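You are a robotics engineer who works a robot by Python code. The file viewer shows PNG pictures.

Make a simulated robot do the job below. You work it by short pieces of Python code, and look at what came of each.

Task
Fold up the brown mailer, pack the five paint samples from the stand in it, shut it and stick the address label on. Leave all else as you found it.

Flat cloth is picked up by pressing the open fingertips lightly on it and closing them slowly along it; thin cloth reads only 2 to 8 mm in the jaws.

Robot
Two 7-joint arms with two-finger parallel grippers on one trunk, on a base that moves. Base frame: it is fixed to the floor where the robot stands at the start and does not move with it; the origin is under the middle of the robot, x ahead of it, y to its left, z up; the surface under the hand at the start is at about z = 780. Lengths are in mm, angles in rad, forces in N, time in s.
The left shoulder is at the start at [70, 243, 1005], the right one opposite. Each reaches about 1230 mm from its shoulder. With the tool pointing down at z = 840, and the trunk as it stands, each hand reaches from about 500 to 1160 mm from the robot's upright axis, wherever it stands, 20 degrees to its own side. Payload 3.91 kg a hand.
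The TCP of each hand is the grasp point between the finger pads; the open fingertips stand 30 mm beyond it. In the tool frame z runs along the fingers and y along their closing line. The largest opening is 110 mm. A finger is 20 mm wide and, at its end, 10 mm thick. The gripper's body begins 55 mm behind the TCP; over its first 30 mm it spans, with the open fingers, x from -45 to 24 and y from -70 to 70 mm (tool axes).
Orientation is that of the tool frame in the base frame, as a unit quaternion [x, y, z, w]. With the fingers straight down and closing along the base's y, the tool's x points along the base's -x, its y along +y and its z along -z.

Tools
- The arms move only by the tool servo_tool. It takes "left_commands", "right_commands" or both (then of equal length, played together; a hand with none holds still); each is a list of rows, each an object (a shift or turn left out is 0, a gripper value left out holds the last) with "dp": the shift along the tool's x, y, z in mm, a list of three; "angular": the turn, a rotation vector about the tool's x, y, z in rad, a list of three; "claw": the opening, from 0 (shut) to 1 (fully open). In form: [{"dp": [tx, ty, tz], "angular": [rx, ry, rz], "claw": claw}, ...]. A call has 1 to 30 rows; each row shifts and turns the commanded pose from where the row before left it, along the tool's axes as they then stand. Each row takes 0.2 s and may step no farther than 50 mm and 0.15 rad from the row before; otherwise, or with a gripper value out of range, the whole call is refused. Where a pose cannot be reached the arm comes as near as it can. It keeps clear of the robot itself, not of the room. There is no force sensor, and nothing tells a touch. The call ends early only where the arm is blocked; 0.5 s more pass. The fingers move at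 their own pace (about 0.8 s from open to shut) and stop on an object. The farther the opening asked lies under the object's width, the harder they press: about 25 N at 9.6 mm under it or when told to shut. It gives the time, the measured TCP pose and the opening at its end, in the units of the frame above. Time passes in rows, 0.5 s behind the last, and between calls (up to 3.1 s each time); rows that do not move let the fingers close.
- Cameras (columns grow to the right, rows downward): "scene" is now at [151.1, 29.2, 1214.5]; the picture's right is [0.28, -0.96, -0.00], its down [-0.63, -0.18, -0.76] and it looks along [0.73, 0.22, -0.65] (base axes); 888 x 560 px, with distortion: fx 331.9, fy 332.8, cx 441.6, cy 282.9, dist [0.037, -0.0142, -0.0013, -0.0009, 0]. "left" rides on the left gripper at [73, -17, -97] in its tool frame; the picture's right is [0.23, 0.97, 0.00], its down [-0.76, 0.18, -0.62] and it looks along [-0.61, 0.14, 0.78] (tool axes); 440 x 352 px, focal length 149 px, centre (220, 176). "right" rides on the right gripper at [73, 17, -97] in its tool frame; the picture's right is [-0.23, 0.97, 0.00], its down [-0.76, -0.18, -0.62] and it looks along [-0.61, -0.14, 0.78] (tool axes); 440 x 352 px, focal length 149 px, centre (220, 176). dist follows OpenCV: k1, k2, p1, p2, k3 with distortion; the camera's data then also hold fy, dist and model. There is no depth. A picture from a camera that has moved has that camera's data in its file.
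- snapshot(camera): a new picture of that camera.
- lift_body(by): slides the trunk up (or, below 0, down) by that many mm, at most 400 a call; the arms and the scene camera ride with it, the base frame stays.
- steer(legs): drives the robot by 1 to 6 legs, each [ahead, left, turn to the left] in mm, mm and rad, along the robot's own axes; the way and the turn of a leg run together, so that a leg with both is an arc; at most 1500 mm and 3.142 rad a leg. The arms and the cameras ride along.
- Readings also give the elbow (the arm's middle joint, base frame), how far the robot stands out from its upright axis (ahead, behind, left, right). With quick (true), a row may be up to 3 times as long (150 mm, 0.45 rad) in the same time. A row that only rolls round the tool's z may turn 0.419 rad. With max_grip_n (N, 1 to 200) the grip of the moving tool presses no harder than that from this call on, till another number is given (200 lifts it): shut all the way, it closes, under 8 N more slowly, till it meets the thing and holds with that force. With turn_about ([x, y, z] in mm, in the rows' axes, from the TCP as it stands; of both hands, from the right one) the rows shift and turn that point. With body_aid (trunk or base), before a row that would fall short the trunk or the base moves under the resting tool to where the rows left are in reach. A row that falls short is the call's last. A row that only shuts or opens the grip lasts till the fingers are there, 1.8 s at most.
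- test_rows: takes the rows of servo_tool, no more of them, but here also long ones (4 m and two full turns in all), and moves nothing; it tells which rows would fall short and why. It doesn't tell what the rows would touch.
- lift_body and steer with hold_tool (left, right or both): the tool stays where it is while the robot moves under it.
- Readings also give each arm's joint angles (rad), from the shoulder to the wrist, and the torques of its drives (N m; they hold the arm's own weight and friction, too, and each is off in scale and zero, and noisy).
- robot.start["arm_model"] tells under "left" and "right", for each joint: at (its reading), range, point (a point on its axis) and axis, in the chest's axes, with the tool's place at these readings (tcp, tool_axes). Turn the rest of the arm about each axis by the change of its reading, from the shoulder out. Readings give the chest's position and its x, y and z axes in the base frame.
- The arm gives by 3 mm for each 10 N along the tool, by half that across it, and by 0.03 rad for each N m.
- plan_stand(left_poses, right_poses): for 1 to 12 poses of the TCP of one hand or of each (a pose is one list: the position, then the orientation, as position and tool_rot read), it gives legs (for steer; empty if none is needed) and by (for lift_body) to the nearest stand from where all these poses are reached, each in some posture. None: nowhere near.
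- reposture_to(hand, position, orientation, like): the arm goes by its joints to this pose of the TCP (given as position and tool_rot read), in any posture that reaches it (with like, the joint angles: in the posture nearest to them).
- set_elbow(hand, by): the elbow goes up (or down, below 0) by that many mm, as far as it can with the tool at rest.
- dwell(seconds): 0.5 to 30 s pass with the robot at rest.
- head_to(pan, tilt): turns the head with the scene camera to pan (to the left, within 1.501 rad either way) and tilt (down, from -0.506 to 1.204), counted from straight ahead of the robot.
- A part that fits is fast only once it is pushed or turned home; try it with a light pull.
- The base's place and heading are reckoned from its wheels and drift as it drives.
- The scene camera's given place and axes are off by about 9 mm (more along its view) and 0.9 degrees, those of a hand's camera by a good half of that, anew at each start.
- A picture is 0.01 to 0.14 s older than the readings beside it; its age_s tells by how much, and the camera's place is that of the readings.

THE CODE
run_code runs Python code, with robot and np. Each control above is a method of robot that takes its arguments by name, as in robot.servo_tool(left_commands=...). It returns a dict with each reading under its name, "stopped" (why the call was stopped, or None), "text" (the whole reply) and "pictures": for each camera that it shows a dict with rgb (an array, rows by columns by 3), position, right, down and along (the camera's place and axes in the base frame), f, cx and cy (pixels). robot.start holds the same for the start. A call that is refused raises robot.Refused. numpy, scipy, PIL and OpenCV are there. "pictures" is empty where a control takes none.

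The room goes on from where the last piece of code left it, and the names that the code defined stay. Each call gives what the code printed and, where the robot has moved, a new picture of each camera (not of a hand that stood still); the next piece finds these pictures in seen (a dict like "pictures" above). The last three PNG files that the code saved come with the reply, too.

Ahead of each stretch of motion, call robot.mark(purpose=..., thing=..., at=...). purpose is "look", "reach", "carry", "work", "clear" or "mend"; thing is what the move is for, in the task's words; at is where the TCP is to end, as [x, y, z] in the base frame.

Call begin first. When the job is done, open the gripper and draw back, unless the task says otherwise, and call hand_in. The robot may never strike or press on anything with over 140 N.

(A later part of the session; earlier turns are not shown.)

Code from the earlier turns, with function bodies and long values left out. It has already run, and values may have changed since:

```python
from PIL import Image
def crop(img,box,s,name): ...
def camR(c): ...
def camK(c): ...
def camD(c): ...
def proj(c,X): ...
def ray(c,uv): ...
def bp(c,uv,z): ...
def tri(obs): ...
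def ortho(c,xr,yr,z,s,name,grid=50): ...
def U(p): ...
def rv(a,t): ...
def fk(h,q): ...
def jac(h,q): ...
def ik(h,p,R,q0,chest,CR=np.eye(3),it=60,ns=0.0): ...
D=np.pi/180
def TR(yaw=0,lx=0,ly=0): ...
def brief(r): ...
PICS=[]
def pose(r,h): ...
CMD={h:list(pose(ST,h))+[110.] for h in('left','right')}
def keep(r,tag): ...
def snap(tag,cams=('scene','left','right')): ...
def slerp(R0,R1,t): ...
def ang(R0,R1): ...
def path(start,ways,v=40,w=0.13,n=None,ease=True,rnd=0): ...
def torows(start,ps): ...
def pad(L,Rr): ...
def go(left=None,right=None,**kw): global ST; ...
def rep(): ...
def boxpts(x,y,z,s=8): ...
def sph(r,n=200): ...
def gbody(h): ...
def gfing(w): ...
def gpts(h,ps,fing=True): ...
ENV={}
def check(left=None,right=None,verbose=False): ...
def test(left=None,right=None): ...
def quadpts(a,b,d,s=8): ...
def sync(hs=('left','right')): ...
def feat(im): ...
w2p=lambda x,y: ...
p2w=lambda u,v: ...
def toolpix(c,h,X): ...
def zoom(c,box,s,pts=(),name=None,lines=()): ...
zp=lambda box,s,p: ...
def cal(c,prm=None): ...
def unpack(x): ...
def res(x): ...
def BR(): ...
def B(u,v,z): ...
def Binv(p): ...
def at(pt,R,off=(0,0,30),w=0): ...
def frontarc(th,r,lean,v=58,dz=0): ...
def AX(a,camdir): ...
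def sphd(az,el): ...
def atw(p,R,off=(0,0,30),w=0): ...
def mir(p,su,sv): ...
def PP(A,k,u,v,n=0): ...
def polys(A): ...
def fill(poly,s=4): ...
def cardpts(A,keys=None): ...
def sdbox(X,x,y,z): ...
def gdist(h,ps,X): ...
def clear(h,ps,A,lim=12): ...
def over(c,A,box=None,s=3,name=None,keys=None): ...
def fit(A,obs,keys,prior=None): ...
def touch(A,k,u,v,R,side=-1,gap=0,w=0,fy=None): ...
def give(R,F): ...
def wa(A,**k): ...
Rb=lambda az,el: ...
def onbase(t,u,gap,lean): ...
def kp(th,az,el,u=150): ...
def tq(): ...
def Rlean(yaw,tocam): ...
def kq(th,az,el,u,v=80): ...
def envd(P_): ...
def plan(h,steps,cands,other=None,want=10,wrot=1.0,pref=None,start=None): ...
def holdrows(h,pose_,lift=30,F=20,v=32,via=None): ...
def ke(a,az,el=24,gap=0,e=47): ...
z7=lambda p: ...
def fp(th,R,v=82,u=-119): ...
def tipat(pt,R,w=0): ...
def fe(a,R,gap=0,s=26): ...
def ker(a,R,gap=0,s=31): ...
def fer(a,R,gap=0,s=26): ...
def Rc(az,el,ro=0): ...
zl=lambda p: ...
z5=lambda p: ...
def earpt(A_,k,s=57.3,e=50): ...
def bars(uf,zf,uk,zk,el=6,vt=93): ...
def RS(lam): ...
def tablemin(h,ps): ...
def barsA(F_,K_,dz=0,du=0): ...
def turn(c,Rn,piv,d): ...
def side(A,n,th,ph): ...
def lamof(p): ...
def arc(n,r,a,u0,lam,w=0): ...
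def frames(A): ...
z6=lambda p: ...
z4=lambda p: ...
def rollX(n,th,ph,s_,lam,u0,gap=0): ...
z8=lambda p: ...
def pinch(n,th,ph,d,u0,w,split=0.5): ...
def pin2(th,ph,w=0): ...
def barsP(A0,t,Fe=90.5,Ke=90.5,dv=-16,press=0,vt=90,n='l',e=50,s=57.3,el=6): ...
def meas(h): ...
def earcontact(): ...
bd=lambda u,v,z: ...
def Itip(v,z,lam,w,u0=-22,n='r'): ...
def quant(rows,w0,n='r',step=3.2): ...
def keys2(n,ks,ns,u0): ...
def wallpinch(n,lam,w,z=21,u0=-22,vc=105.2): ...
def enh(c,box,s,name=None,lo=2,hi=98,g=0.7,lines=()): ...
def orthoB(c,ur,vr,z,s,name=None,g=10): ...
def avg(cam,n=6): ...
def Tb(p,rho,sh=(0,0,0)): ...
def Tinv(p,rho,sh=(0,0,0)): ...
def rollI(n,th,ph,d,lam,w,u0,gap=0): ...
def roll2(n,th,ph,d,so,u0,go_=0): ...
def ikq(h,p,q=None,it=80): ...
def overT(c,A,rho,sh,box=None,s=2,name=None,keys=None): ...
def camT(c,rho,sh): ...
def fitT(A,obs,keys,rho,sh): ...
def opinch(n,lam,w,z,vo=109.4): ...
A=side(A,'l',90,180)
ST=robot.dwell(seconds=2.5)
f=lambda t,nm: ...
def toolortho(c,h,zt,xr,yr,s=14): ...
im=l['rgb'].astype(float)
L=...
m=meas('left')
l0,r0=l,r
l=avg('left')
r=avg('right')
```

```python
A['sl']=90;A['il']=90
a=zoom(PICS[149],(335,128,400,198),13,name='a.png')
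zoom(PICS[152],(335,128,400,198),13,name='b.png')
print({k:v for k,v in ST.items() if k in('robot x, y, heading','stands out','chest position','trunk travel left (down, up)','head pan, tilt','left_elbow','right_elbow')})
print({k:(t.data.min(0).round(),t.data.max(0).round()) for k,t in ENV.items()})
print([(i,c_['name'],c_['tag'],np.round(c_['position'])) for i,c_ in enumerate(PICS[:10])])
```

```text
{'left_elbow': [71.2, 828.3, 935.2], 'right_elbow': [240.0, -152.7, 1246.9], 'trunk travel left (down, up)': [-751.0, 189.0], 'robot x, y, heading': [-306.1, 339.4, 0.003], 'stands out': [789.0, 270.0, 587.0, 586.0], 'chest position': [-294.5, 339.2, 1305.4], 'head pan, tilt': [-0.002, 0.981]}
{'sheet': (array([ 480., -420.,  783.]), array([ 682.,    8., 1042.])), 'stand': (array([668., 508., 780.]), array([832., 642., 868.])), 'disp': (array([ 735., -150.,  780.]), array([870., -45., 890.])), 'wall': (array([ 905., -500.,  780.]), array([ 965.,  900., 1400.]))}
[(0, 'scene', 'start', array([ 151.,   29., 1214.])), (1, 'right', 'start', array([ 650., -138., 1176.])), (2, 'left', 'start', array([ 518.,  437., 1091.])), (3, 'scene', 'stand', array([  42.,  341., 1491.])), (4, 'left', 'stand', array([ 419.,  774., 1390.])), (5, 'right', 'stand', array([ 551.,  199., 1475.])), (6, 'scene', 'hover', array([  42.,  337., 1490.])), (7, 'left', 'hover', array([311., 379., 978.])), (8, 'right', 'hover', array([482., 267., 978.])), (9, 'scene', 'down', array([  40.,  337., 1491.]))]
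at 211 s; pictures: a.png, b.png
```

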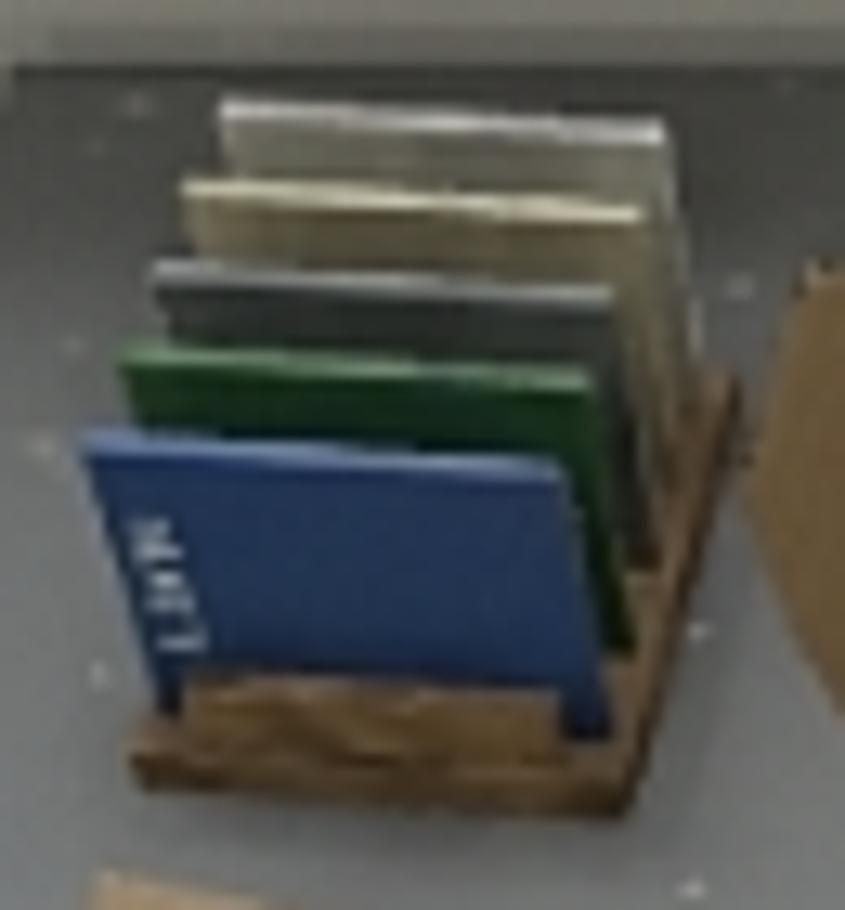

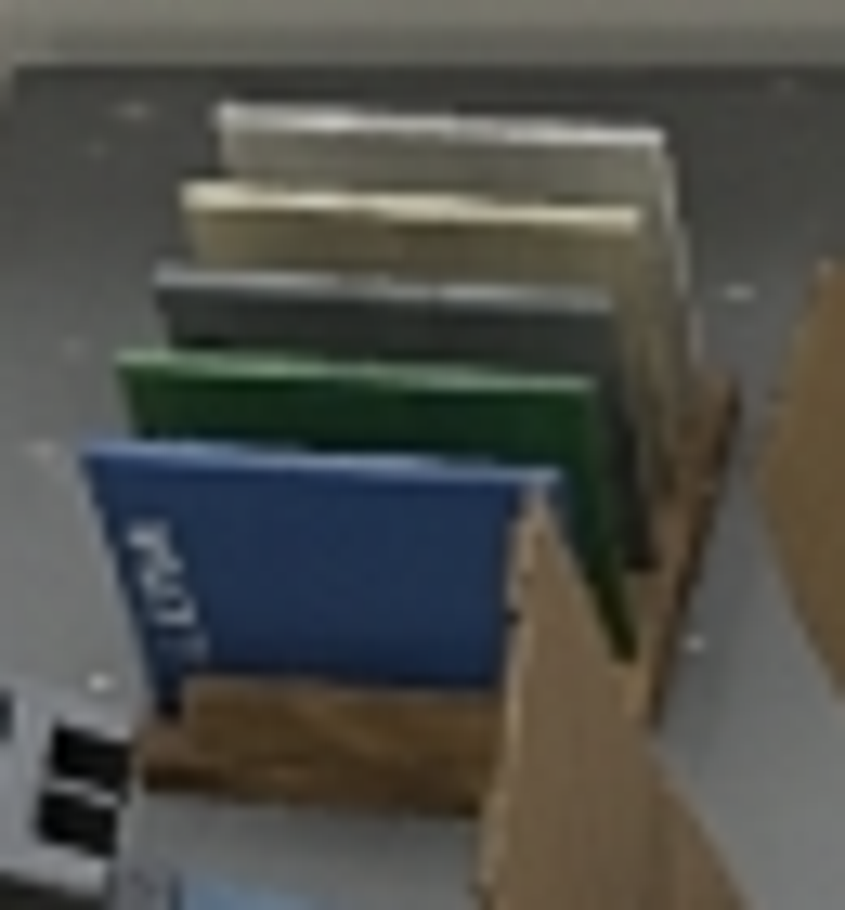

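```python
bs=(335,128,400,198);cs=cal(PICS[149]);Z=lambda p:zp(bs,13,p)
b0=[bp(cs,Z(p),780.2) for p in((135,788),(628,815))];print('base front',np.round(b0,1))
def zfor(px,xy): 
    zs=np.arange(780,900,0.2);e=[np.linalg.norm(proj(cs,np.array([xy[0],xy[1],z]))-Z(px)) for z in zs];return zs[np.argmin(e)],round(min(e),1)
zt=[zfor(p,b) for p,b in zip(((130,755),(632,778)),b0)];print(zt);zpl=np.mean([z[0] for z in zt])
cb=[bp(cs,Z(p),zpl) for p in((160,715),(612,740))];print('blue bottom',np.round(cb,1),np.linalg.norm(cb[0]-cb[1]))
zt=[zfor(p,b) for p,b in zip(((82,446),(562,474)),cb)];print(zt);ztop=np.mean([z[0] for z in zt])
print('rail top',zfor((185,682),cb[0]+[-3,-6,0]))
tops=[((82,440),(562,468)),((118,355),(590,378)),((152,270),(612,293)),((182,187),(642,212)),((220,108),(665,130))]
for a,b in tops:
    a,b=bp(cs,Z(a),ztop),bp(cs,Z(b),ztop);print(np.round(a,1),np.round(b,1),round(np.linalg.norm(a-b),1),round(np.degrees(np.arctan2(b[0]-a[0],a[1]-b[1])),1))
c4=cal(PICS[4]);pts=[proj(c4,bp(cs,Z(p),ztop)) for t in tops for p in t];m_=np.mean(pts,0).astype(int);print(m_)
zoom(PICS[4],(max(m_[0]-35,0),max(m_[1]-35,0),m_[0]+35,m_[1]+35),12,pts=pts,name='a.png')
```

```text
base front [[679.  644.6 780.2]
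 [670.3 524.7 780.2]]
[(np.float64(789.6000000000022), np.float64(0.4)), (np.float64(790.6000000000024), np.float64(0.8))]
blue bottom [[693.5 638.4 790.1]
 [685.3 528.5 790.1]] 110.22197937982976
[(np.float64(864.8000000000193), np.float64(0.2)), (np.float64(864.4000000000192), np.float64(0.1))]
rail top (np.float64(801.2000000000048), np.float64(1.0))
[696.1 638.4 864.6] [687.1 528.4 864.6] 110.3 -4.6
[727.2 635.2 864.6] [719.8 525.4 864.6] 110.1 -3.9
[759.4 632.5 864.6] [751.7 523.5 864.6] 109.2 -4.0
[791.9 630.4 864.6] [783.2 519.5 864.6] 111.2 -4.5
[824.  626.1 864.6] [816.1 517.1 864.6] 109.3 -4.1
[153 147]
at 211 s; pictures: a.png
```

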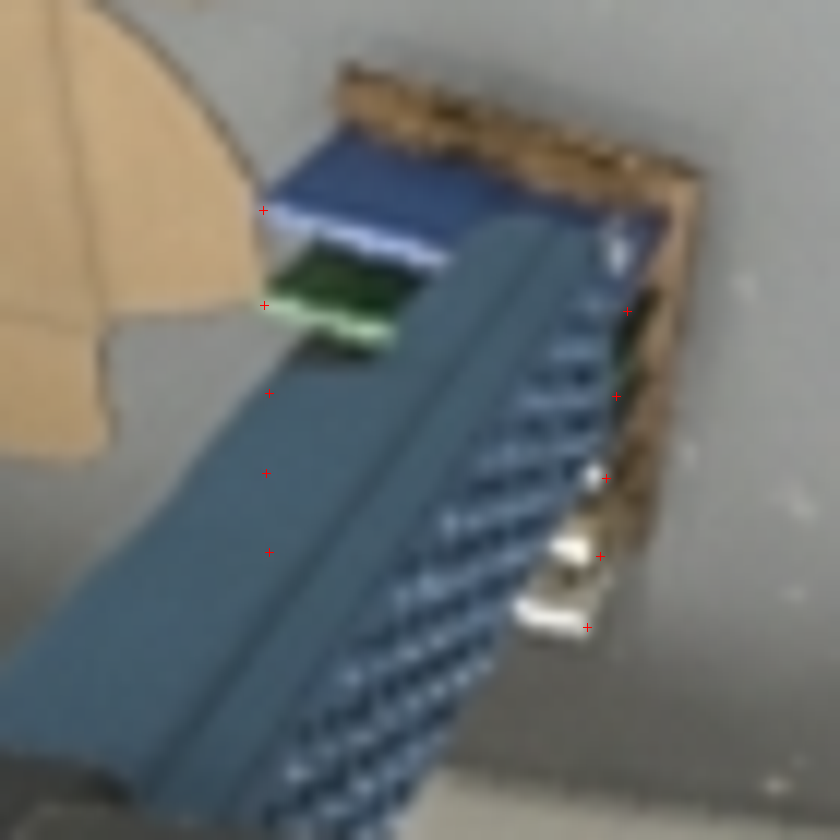

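```python
for i in(0,1,3,5):
    c_=cal(PICS[i]);print(i,c_['name'],np.round(proj(c_,np.array([800,-100,885.]))),PICS[i]['st'].get('robot x, y, heading'))
def crop(i,X,r,s):
    c_=PICS[i];m_=proj(cal(c_),np.array(X,float)).astype(int);H,W=c_['rgb'].shape[:2];x0=int(np.clip(m_[0]-r,0,W-2*r));y0=int(np.clip(m_[1]-r,0,H-2*r));return (x0,y0,x0+2*r,y0+2*r),zoom(c_,(x0,y0,x0+2*r,y0+2*r),s)
b1,a=crop(1,(800,-100,860),55,8);b2,b=crop(5,(800,-100,860),40,11);print(b1,b2)
Image.fromarray(np.hstack([a,b])).save('a.png')
# which pictures could see the dispenser
out=[]
for i,c_ in enumerate(PICS):
    if c_['name']=='scene':continue
    cc=cal(c_);X=np.array([790,-95,870.]);uv=proj(cc,X);d=X-cc['position']
    if d@cc['along']>0 and 0<uv[0]<440 and 0<uv[1]<190: out.append((i,c_['name'],int(np.linalg.norm(d)),np.round(cc['position']).astype(int).tolist()))
print(out)
```

```text
0 scene [600. 222.] [1.5, 2.3, -0.001]
1 right [254. 143.] [1.5, 2.3, -0.001]
3 scene [602. 179.] [-99.0, 339.5, -0.003]
5 right [167. 148.] [-99.0, 339.5, -0.003]
(196, 82, 306, 192) (128, 105, 208, 185)
[(1, 'right', 343, [644, -139, 1177]), (5, 'right', 717, [545, 198, 1477]), (34, 'left', 674, [583, 544, 926]), (37, 'left', 674, [581, 543, 930]), (43, 'left', 667, [575, 533, 948]), (46, 'left', 667, [589, 539, 930]), (52, 'left', 673, [578, 540, 942]), (79, 'left', 751, [444, 566, 962]), (82, 'left', 748, [437, 562, 944]), (85, 'left', 745, [441, 561, 930]), (88, 'left', 750, [430, 561, 929]), (91, 'left', 751, [431, 563, 931]), (112, 'left', 767, [434, 578, 967]), (115, 'left', 749, [438, 563, 938]), (118, 'left', 744, [439, 558, 933]), (121, 'left', 742, [440, 557, 931]), (124, 'left', 742, [440, 557, 931]), (127, 'left', 742, [439, 557, 931]), (130, 'left', 743, [440, 559, 930]), (133, 'left', 743, [441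, 558, 931]), (136, 'left', 744, [440, 559, 932]), (139, 'left', 743, [440, 558, 932]), (142, 'left', 743, [439, 558, 932]), (146, 'left', 743, [439, 558, 932]), (148, 'left', 743, [440, 558, 932]), (150, 'left', 961, [329, 746, 935]), (153, 'left', 846, [334, 608, 991]), (156, 'left', 748, [340, 494, 976])]
at 211 s; pictures: a.png
```

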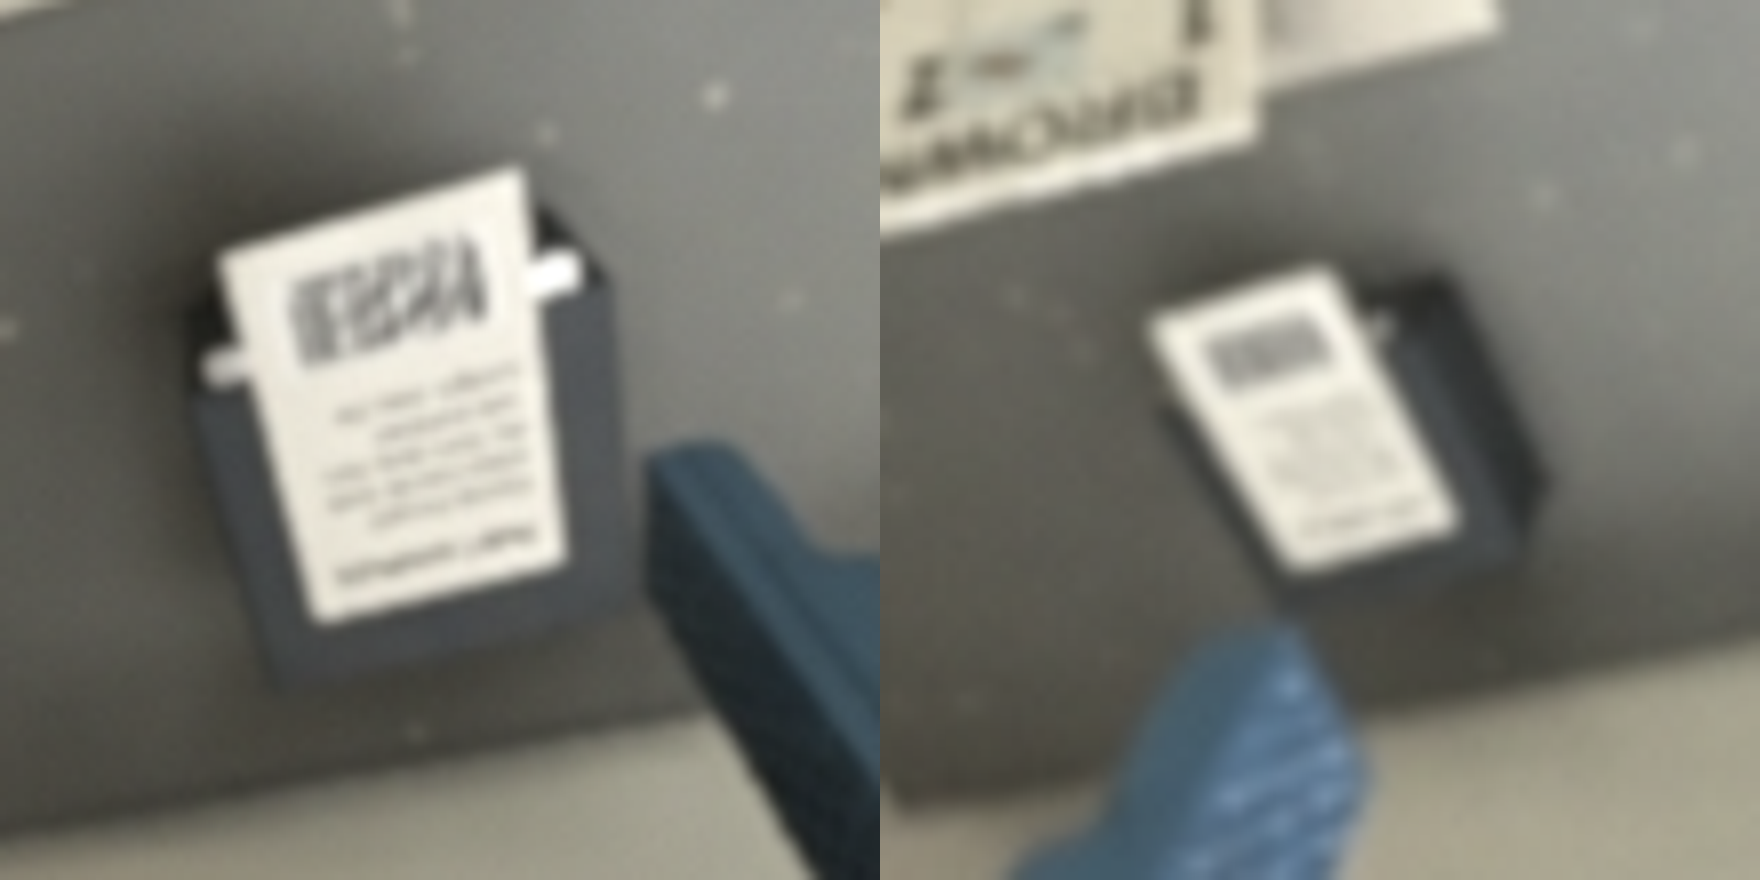

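```python
c1,c5=cal(PICS[1]),cal(PICS[5])
for nm,p,q in[('front right',(218,256),(1145,316)),('front left',(523,167),(1331,263)),('back left',(568,561),(1462,528)),('back right',(316,627),(1292,580)),('bar left',(580,267),(1395,325)),('top back left',(628,600),(1522,562))]:
    X,e=tri([(c1,zp(b1,8,p)),(c5,zp(b2,11,(q[0]-880,q[1])))]);print(nm,np.round(X,1),np.round(e,1))
ims=[]
for i in(34,37,46,52):
    b,a=crop(i,(790,-95,850),30,8);ims.append(a)
Image.fromarray(np.vstack([np.hstack(ims[:2]),np.hstack(ims[2:])])).save('a.png')
b,a=crop(0,(800,-100,860),60,8);Image.fromarray(a).save('b.png')
```

```text
front right [ 734.6 -153.   848.2] [1.1 0.6]
front left [732.3 -72.4 845.3] [1.1 0.5]
back left [850.6 -66.3 850.2] [0. 0.]
back right [ 854.4 -147.   855. ] [0.4 0.2]
bar left [761.5 -58.7 844.9] [0.7 0.4]
top back left [872.5 -47.5 847.8] [0.5 0.3]
at 211 s; pictures: a.png, b.png
```

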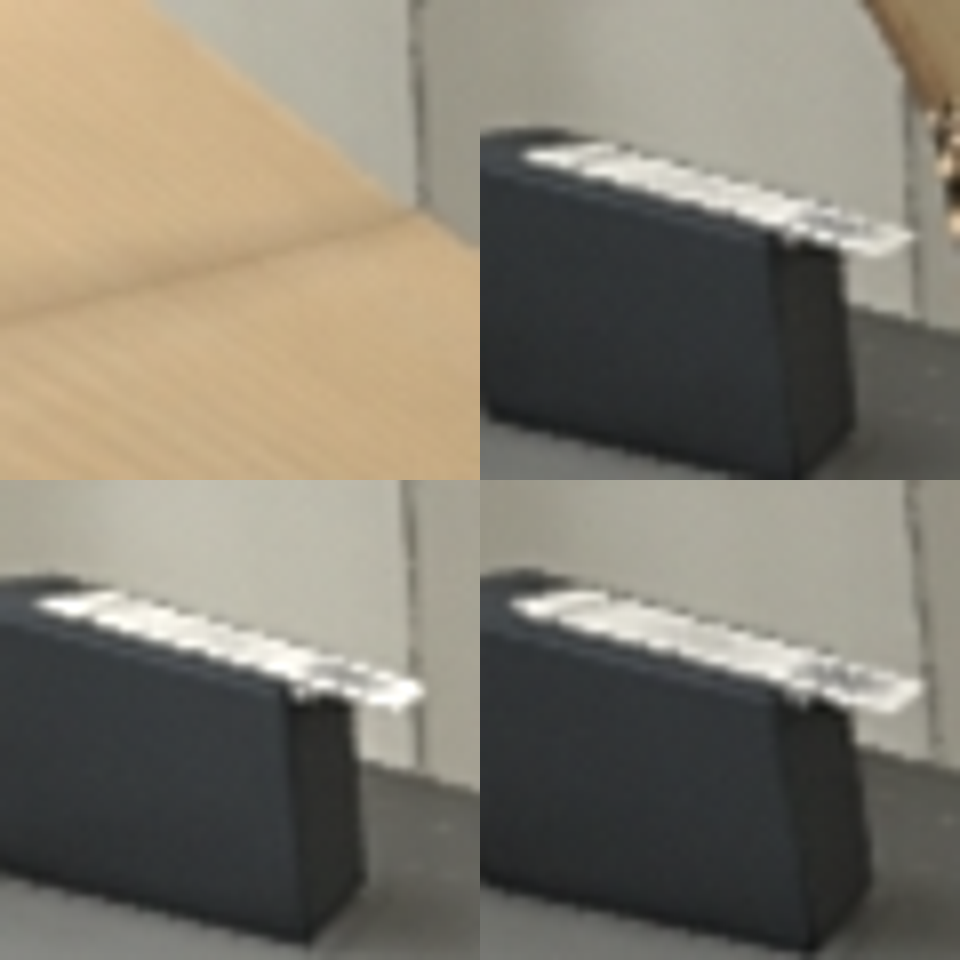

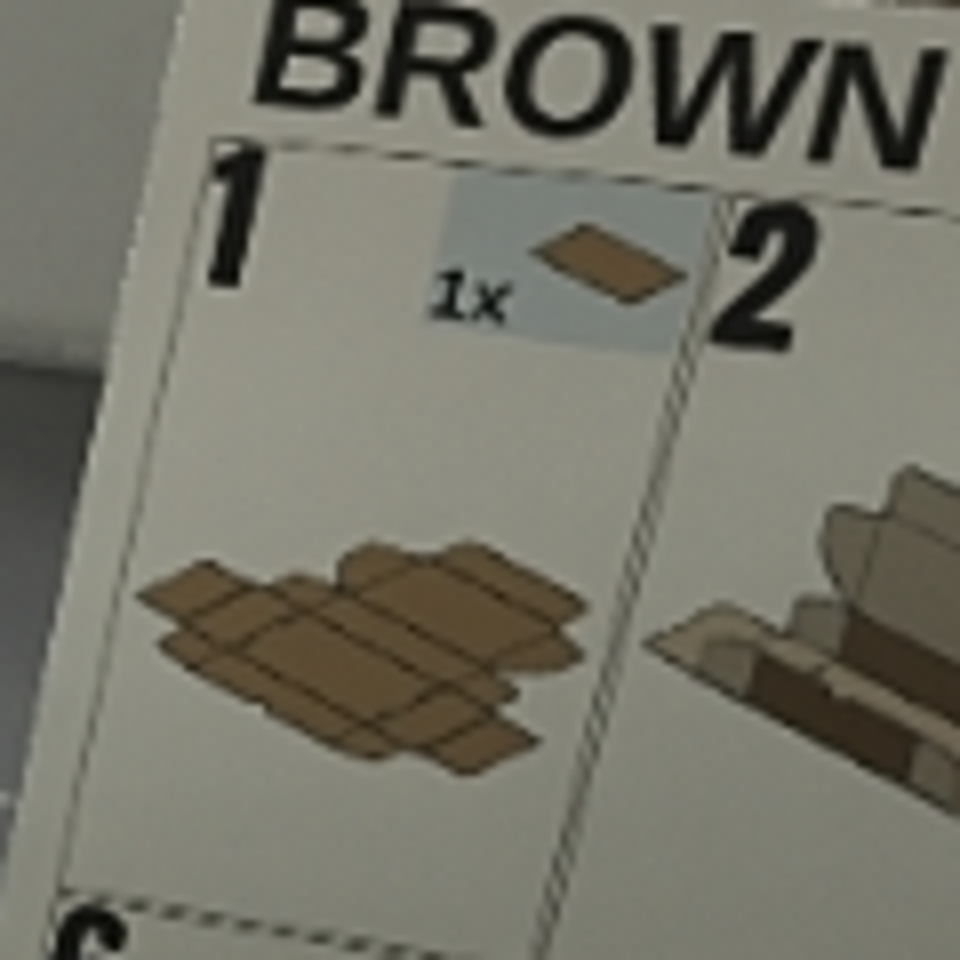

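```python
CARD=[np.array(x) for x in[(691.6,583.4),(723.5,580.3),(755.5,578),(787.6,575),(820,571.6)]];CY=-4.5;CT=4.5;ZT=864.6;DEP=18
Rg=TR(-90+CY)
def grasp(i,dz=0,w=20): return [np.array([*CARD[i],ZT-DEP+30+dz]),Rg,w]
def place(k,g=41,dz=0,dv=0,uc=4,w=0):
    R=BR()@TR(0,0,90-g);zs=2.4+k*CT;foot=B(uc,-36+3*k+dv,zs+CT/2*np.cos(g*D)+0.7+dz);return [foot-R@[0,0,30+75-DEP],R,w]
def ikc(h,p,dx,q=None,dz=0,it=120):
    q,e,mg,pts=ik(h,p[0],p[1],np.array(ST[h+'_joint angles']) if q is None else q,np.array(ST['chest position'])+[dx,0,dz],np.array(ST['chest axes']).T,it=it,ns=0.05);return q,e,mg,pts
print(np.round(robot.start['arm_model']['left']['range'],2).tolist())
lab=[np.array([745,-60,856.]),AX(sphd(-70,12),(-1,0,0)),20]
for dx in(100,140,180):
    print('dx',dx)
    for nm,h,p in[('c0','left',grasp(0)),('c4','left',grasp(4)),('c4 up','left',grasp(4,50)),('place','left',place(0)),('place68','left',place(0,68,dv=50)),('hold','right',CMD['right']),('label','right',lab)]:
        q,e,mg,pts=ikc(h,p,dx);print('  ',nm,np.round(q,2),round(e,1),round(mg,2),'elbow',np.round(pts[3]))
```

```text
[[-1.15, 2.97], [-0.4, 2.57], [-2.57, 2.57], [0.03, 2.51], [-2.86, 2.86], [-2.01, 2.01], [-3.0, 3.0]]
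dx 100
   c0 [ 1.01  0.59 -1.1   1.35  1.1  -1.59 -1.01] 0.0 0.42 elbow [ 272.  855. 1074.]
   c4 [ 1.11  0.32 -0.97  0.82  0.96 -1.57 -1.28] 0.0 0.44 elbow [ 343.  722. 1091.]
   c4 up [ 1.16  0.36 -1.03  0.88  1.04 -1.6  -1.24] 0.0 0.4 elbow [ 349.  741. 1119.]
   place [ 0.25  0.39 -0.43  1.9   1.18 -1.41  0.66] 0.0 0.6 elbow [ 22. 772. 824.]
   place68 [ 0.56  0.59 -0.83  1.96  1.04 -1.53  1.01] 0.0 0.48 elbow [134. 858. 926.]
   hold [ 1.32  0.64 -1.87  1.94 -1.93  1.24 -1.79] 0.0 0.58 elbow [ 307. -198. 1183.]
   label [ 1.1   0.35 -0.37  0.15 -1.5   2.01 -3.  ] 195.1 0.0 elbow [ 339.  -77. 1101.]
dx 140
   c0 [ 0.99  0.65 -1.12  1.47  1.12 -1.59 -0.94] 0.0 0.42 elbow [ 291.  883. 1074.]
   c4 [ 1.07  0.42 -1.03  1.02  1.02 -1.58 -1.18] 0.0 0.42 elbow [ 361.  770. 1080.]
   c4 up [ 1.14  0.45 -1.09  1.07  1.1  -1.61 -1.14] 0.0 0.39 elbow [ 368.  787. 1113.]
   place [ 0.18  0.41 -0.43  1.98  1.16 -1.4   0.68] 0.0 0.53 elbow [ 29. 782. 819.]
   place68 [ 0.52  0.62 -0.83  2.05  1.02 -1.53  1.05] 0.0 0.47 elbow [153. 872. 922.]
   hold [ 1.31  0.66 -1.88  2.02 -1.98  1.26 -1.72] 0.0 0.49 elbow [ 339. -207. 1177.]
   label [ 1.02  0.37 -0.38  0.25 -1.44  2.01 -3.  ] 172.9 0.0 elbow [ 360.  -88. 1069.]
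dx 180
   c0 [ 0.97  0.71 -1.13  1.59  1.13 -1.59 -0.88] 0.0 0.42 elbow [ 310.  908. 1074.]
   c4 [ 1.05  0.5  -1.07  1.18  1.07 -1.59 -1.09] 0.0 0.42 elbow [ 380.  810. 1076.]
   c4 up [ 1.12  0.53 -1.14  1.23  1.15 -1.61 -1.05] 0.0 0.39 elbow [ 389.  825. 1111.]
   place [ 0.11  0.43 -0.42  2.06  1.14 -1.39  0.71] 0.0 0.45 elbow [ 36. 790. 815.]
   place68 [ 0.47  0.64 -0.84  2.13  1.   -1.53  1.1 ] 0.0 0.38 elbow [171. 883. 918.]
   hold [ 1.29  0.67 -1.88  2.1  -2.03  1.28 -1.65] 0.0 0.42 elbow [ 371. -215. 1169.]
   label [ 0.81  0.43 -0.25  0.65 -1.39  2.01 -3.  ] 110.8 0.0 elbow [ 330. -122.  989.]
at 211 s; pictures: none, as the robot has not moved
```

```python
A['K']=89.5;A['F']=88.5
c=CMD['left'];tgt=grasp(0,52);tgt[0]=tgt[0]+[-120,3,0]
w1=[c[0]+[0,0,62],c[1],c[2]];w2=[c[0]+[-5,70,100],slerp(c[1],Rg,0.25),c[2]];w3=[np.array([480,606,932.]),slerp(c[1],Rg,0.72),24]
L=quant(path(c,[w1,w2,w3,tgt],v=36,w=0.14,rnd=18),c[2],'l')
for p in L: print(np.round(p[0]),round(p[2]),clear('left',p,A,25))
check(L,None);test(L,None)
```

```text
[416. 468. 843.] 30 {'f:Fel': 14.0, 'f:Kel': 22.0, 'f:ol': 12.5, 'f:sl': 9.5, 'f:il': 9.5}
[416. 468. 870.] 30 {'f:Fel': 14.0, 'f:Kel': 23.4, 'f:ol': 12.5, 'f:sl': 9.5, 'f:il': 9.5}
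[416. 476. 897.] 30 {'f:Fel': 20.6, 'f:ol': 20.4, 'f:sl': 18.3, 'f:il': 18.3}
[414. 498. 909.] 30 {}
[412. 520. 922.] 30 {}
[414. 540. 931.] 30 {}
[425. 552. 931.] 30 {}
[437. 563. 932.] 30 {}
[449. 576. 932.] 26 {}
[461. 587. 932.] 26 {}
[472. 598. 932.] 26 {}
[489. 603. 932.] 26 {}
[517. 598. 931.] 22 {}
[542. 593. 930.] 22 {}
[562. 588. 929.] 22 {}
[571. 586. 929.] 22 {}
16 rows {'left ikerr': (-0.0, 15), 'left margin': (0.24, 0), 'left zmin': (813.42, 0), 'left body zmin': (898.42, 0), 'left sheet': (398.76, 0), 'left stand': (81.63, 15), 'left disp': (520.94, 0), 'left wall': (265.63, 15), 'hands': (71.2, 1)}
{'left': array([ 1.25,  0.7 , -1.43,  1.46,  1.34, -1.48, -0.9 ]), 'right': array([ 1.3 ,  0.58, -1.78,  1.71, -1.86,  1.26, -1.98])}
every row is in reach
at 211 s; pictures: scene
```

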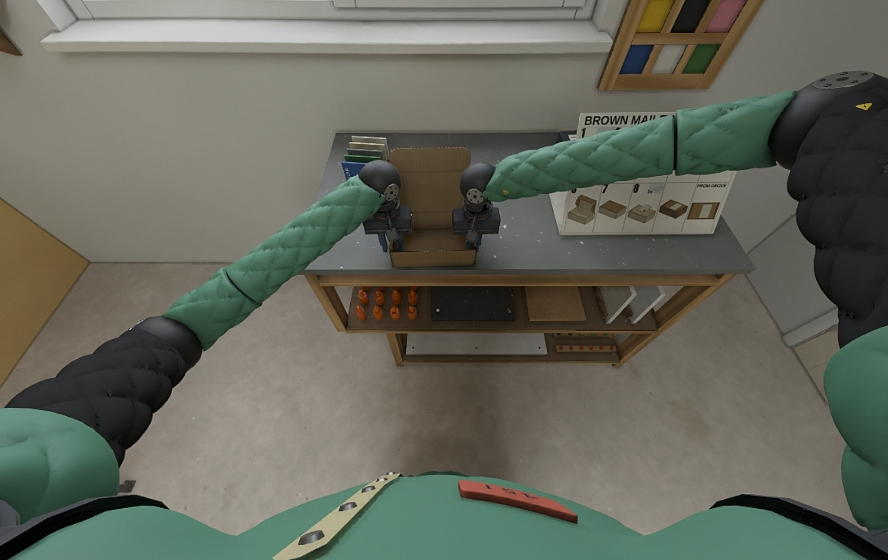

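```python
robot.mark(purpose='reach',thing='first paint sample',at=[float(x) for x in grasp(0,52)[0]])
go(L,None)
mr0=meas('right');cr0=[x for x in CMD['right']]
ST=robot.steer(legs=[[120,0,0]],hold_tool='right');print(ST['stopped'],ST['text'][:900])
```

```text
left p [572.3 586.2 931.3] err [ 1.62 -0.27  2.7 ] rot err [0.  0.  0.4] w 21.7 q [ 1.06  0.66 -1.11  1.48  1.16 -1.65 -0.93]
right p [424.5 257.3 822.1] err [0.53 0.46 2.9 ] rot err [-0.1 -0.2 -0.1] w 8.9 q [ 1.48  0.55 -2.01  1.74 -1.76  1.11 -1.92]
None t: 217.9
left_position: [691.1, 587.2, 930.3]
left_tool_rot: [0.732, 0.682, -0.002, -0.001]
left_width: 21.7
left_joint angles: [1.058, 0.656, -1.108, 1.482, 1.154, -1.649, -0.932]
left_joint torques: [51.07, 8.59, 18.42, 9.98, -0.45, -0.18, 0.03]
left_elbow: [278.9, 884.6, 1103.7]
right_position: [422.6, 258.3, 822.4]
right_tool_rot: [-0.018, 1.0, -0.001, 0.002]
right_width: 8.9
right_joint angles: [1.473, 0.604, -2.058, 2.0, -1.909, 1.121, -1.681]
right_joint torques: [57.36, 5.57, 11.58, 5.18, -0.79, -0.56, 0.47]
right_elbow: [341.7, -180.3, 1246.0]
trunk travel left (down, up): [-754.0, 186.0]
robot x, y, heading: [-189.0, 339.8, 0.005]
stands out: [939.0, 270.0, 645.0, 614.0]
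chest position: [-174.3, 340.3, 1308.4]
chest axes: [[0.9999, 0.0015, -0.011], [-0.0015, 1.0, -0.0007], [0.011, 0.0007, 0.9999]]
head pan, tilt: [-0.002, 0.981]
at 218 s; pictures: scene, left
```

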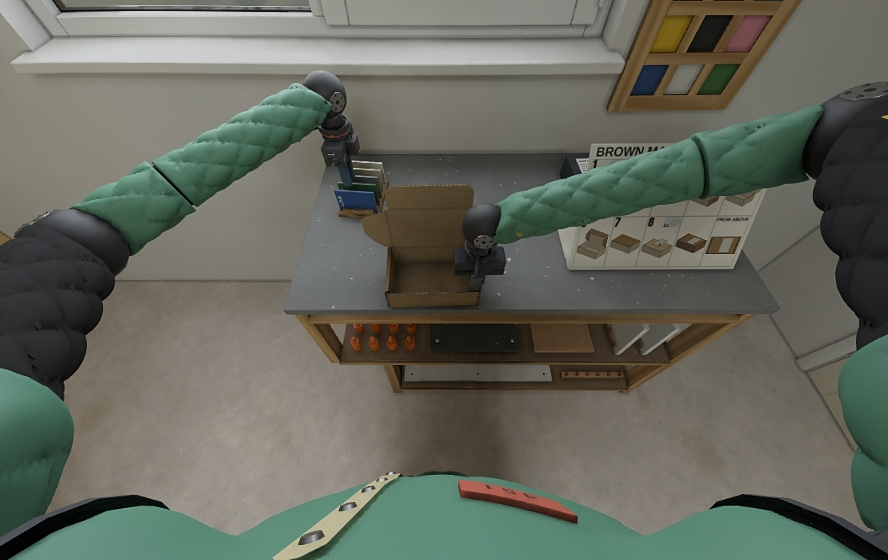

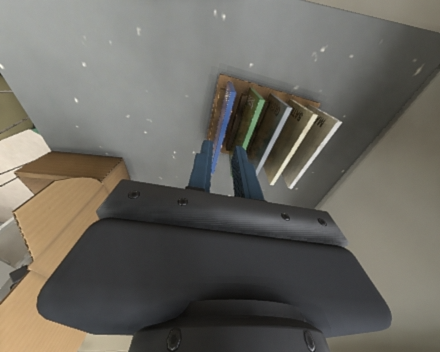

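```python
sync(['left'])
C=snap('cards');l=avg('left',4)
def cardbox(i,t=None):
    t=t or CT;R=rv([0,0,1],CY*D);return [np.array([*CARD[i],0])+R@[a*t/2,b*55,0]+[0,0,z] for a,b,z in[(-1,1,ZT),(1,1,ZT),(1,-1,ZT),(-1,-1,ZT),(-1,1,ZT),(-1,1,790)]]
bl=(195,65,350,200)
zoom(l,bl,7,name='l.png',lines=[proj(cal(l),np.array(cardbox(i))) for i in range(5)]);zoom(l,bl,7,name='l2.png')
bs=(325,150,515,315);cs=cal(C['scene'])
ls=[proj(cs,np.array(cardbox(i))) for i in range(5)]+[proj(cs,np.vstack([P_,P_[:1]])) for k,P_ in polys(A).items() if k in('F','K','lid','tuck','ol','dl')]
zoom(C['scene'],bs,6,name='s.png',lines=ls)
```

```text
at 218 s; pictures: l.png, l2.png, s.png
```

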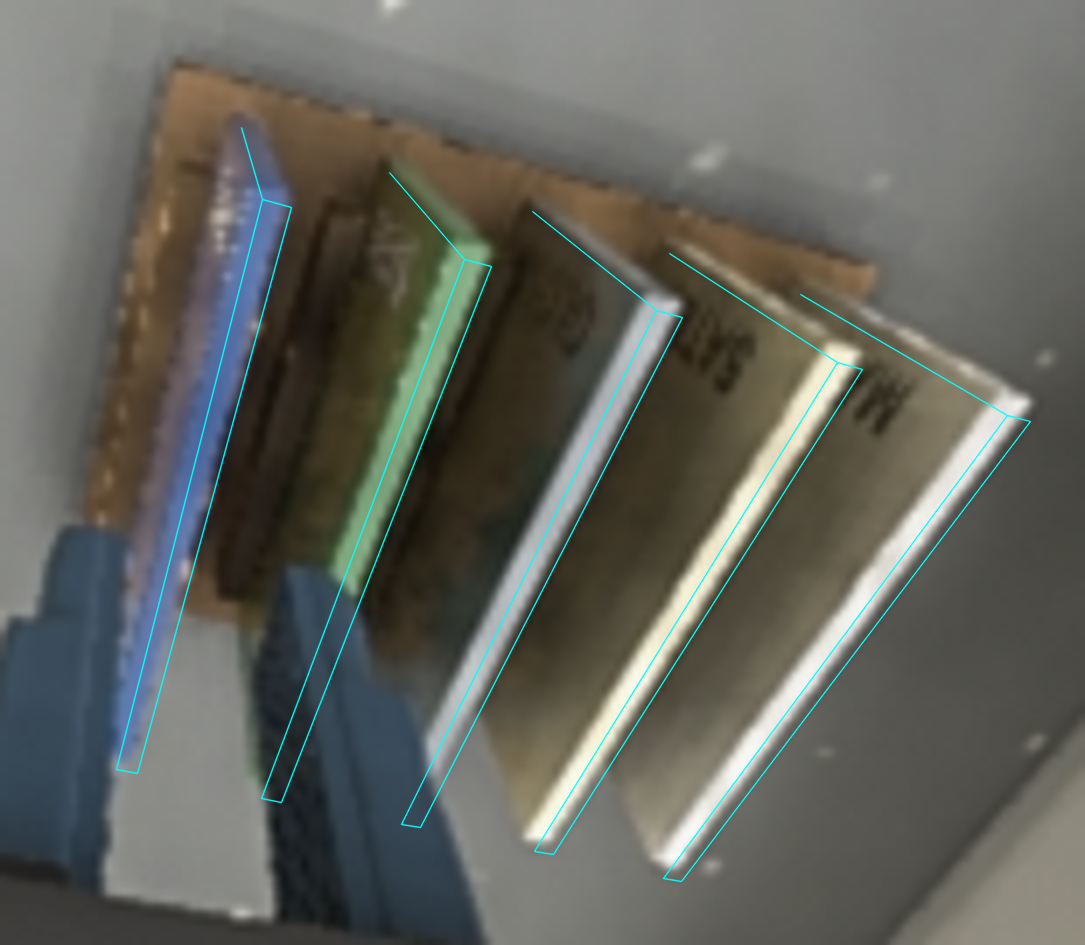

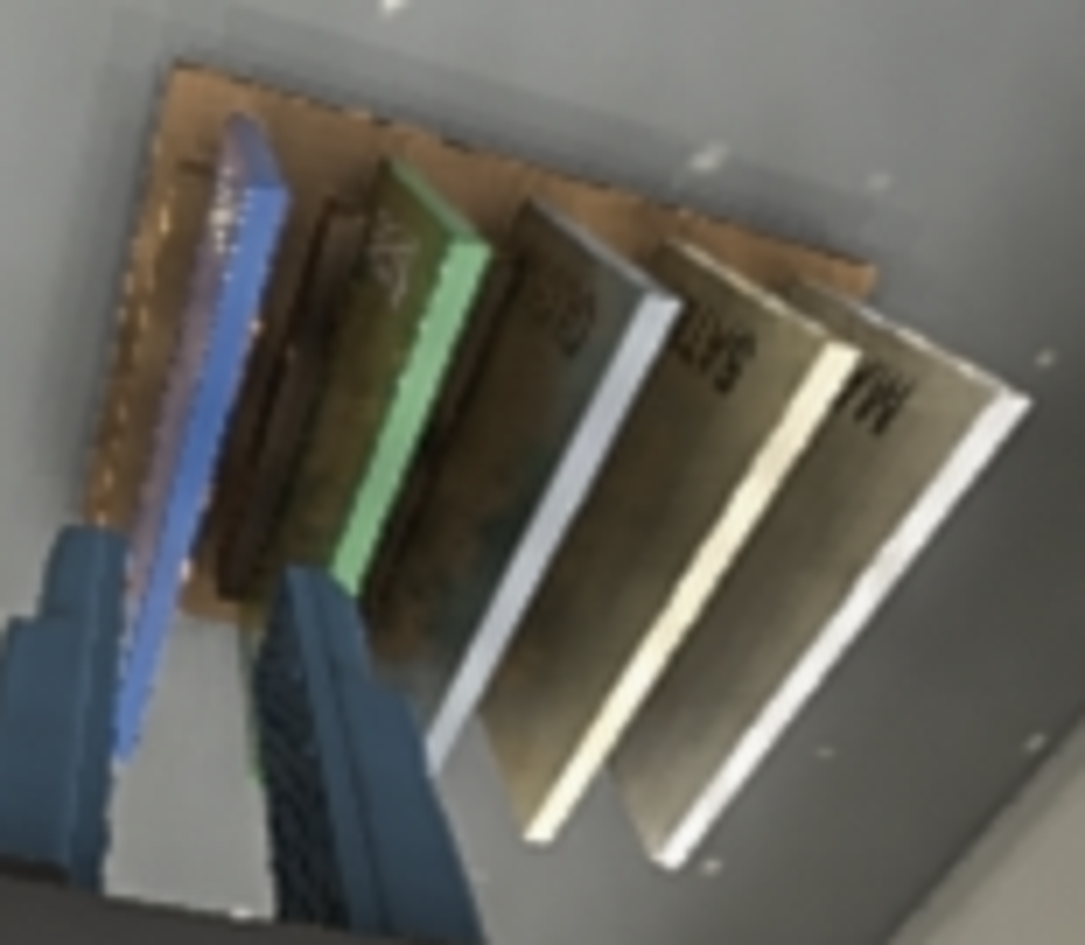

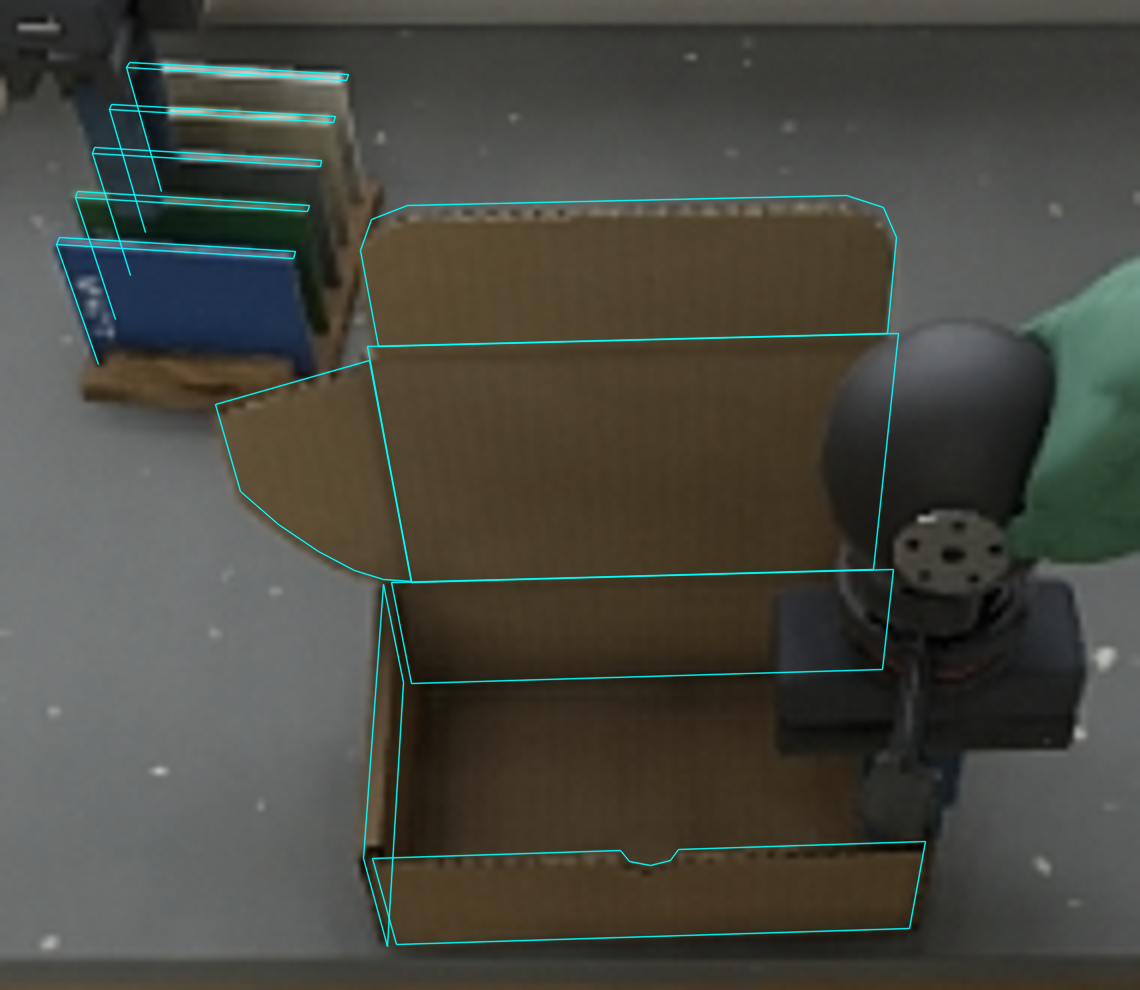

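```python
cl_=cal(l);near=[(268,188),(470,243),(662,296),(843,347),(1016,395)];far={0:(122,762),3:(538,840),4:(668,865)}
for z in(862,864.6,867):
    print(z,[round(np.linalg.norm(bp(cl_,zp(bl,7,near[i]),z)-bp(cl_,zp(bl,7,p),z)),1) for i,p in far.items()])
Pn=[bp(cl_,zp(bl,7,p),ZT) for p in near];print(np.round(Pn,1));Pf={i:bp(cl_,zp(bl,7,p),ZT) for i,p in far.items()};print({i:np.round(p,1) for i,p in Pf.items()},[round(np.degrees(np.arctan2(Pf[i][0]-Pn[i][0],Pn[i][1]-Pf[i][1])),1) for i in Pf])
print('thick',np.linalg.norm(bp(cl_,zp(bl,7,(449,238)),ZT)-bp(cl_,zp(bl,7,(491,249)),ZT)),np.linalg.norm(bp(cl_,zp(bl,7,(827,342)),ZT)-bp(cl_,zp(bl,7,(860,352)),ZT)))
print('scene',[np.round(bp(cs,zp(bs,6,p),ZT),1) for p in[(57,243),(296,256),(310,209),(322,163),(336,119),(348,77)]])
fit(A,[(C['scene'],k,u,v,zp(bs,6,p)) for k,u,v,p in[('F',-135.3,105,(374,862)),('F',-135.3,-105,(924,847)),('F',-124,0,(650,868)),('base',-66.7,105,(396,947)),('base',-66.7,-105,(910,931)),('tuck',326.5,0,(627,212)),('dl',238,156.5,(219,413))]],['x','y','yaw','K'])
```

```text
862 [np.float64(111.2), np.float64(110.8), np.float64(110.9)]
864.6 [np.float64(109.5), np.float64(109.2), np.float64(109.2)]
867 [np.float64(108.0), np.float64(107.7), np.float64(107.7)]
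[[694.2 640.  864.6]
 [725.8 637.6 864.6]
 [757.5 635.  864.6]
 [789.3 632.4 864.6]
 [821.4 629.8 864.6]]
{0: array([686.1, 530.7, 864.6]), 3: array([780.7, 523.5, 864.6]), 4: array([812.7, 520.9, 864.6])} [np.float64(-4.3), np.float64(-4.6), np.float64(-4.6)]
thick 6.74685465946718 6.051399693923172
scene [array([694.1, 638.2, 864.6]), array([686.3, 527.5, 864.6]), array([718.5, 524.6, 864.6]), array([751.2, 522.5, 864.6]), array([783.6, 519.1, 864.6]), array([815.7, 516.4, 864.6])]
{'x': 440.3, 'y': 362.3, 'yaw': 2.0, 'K': 90.5} res [-0.3 -0.1  0.3 -0.2  0.1  0.1  0.   0.   0.   0.2  0.4  0.1 -0.6 -0.2]
at 218 s; pictures: none, as the robot has not moved
```

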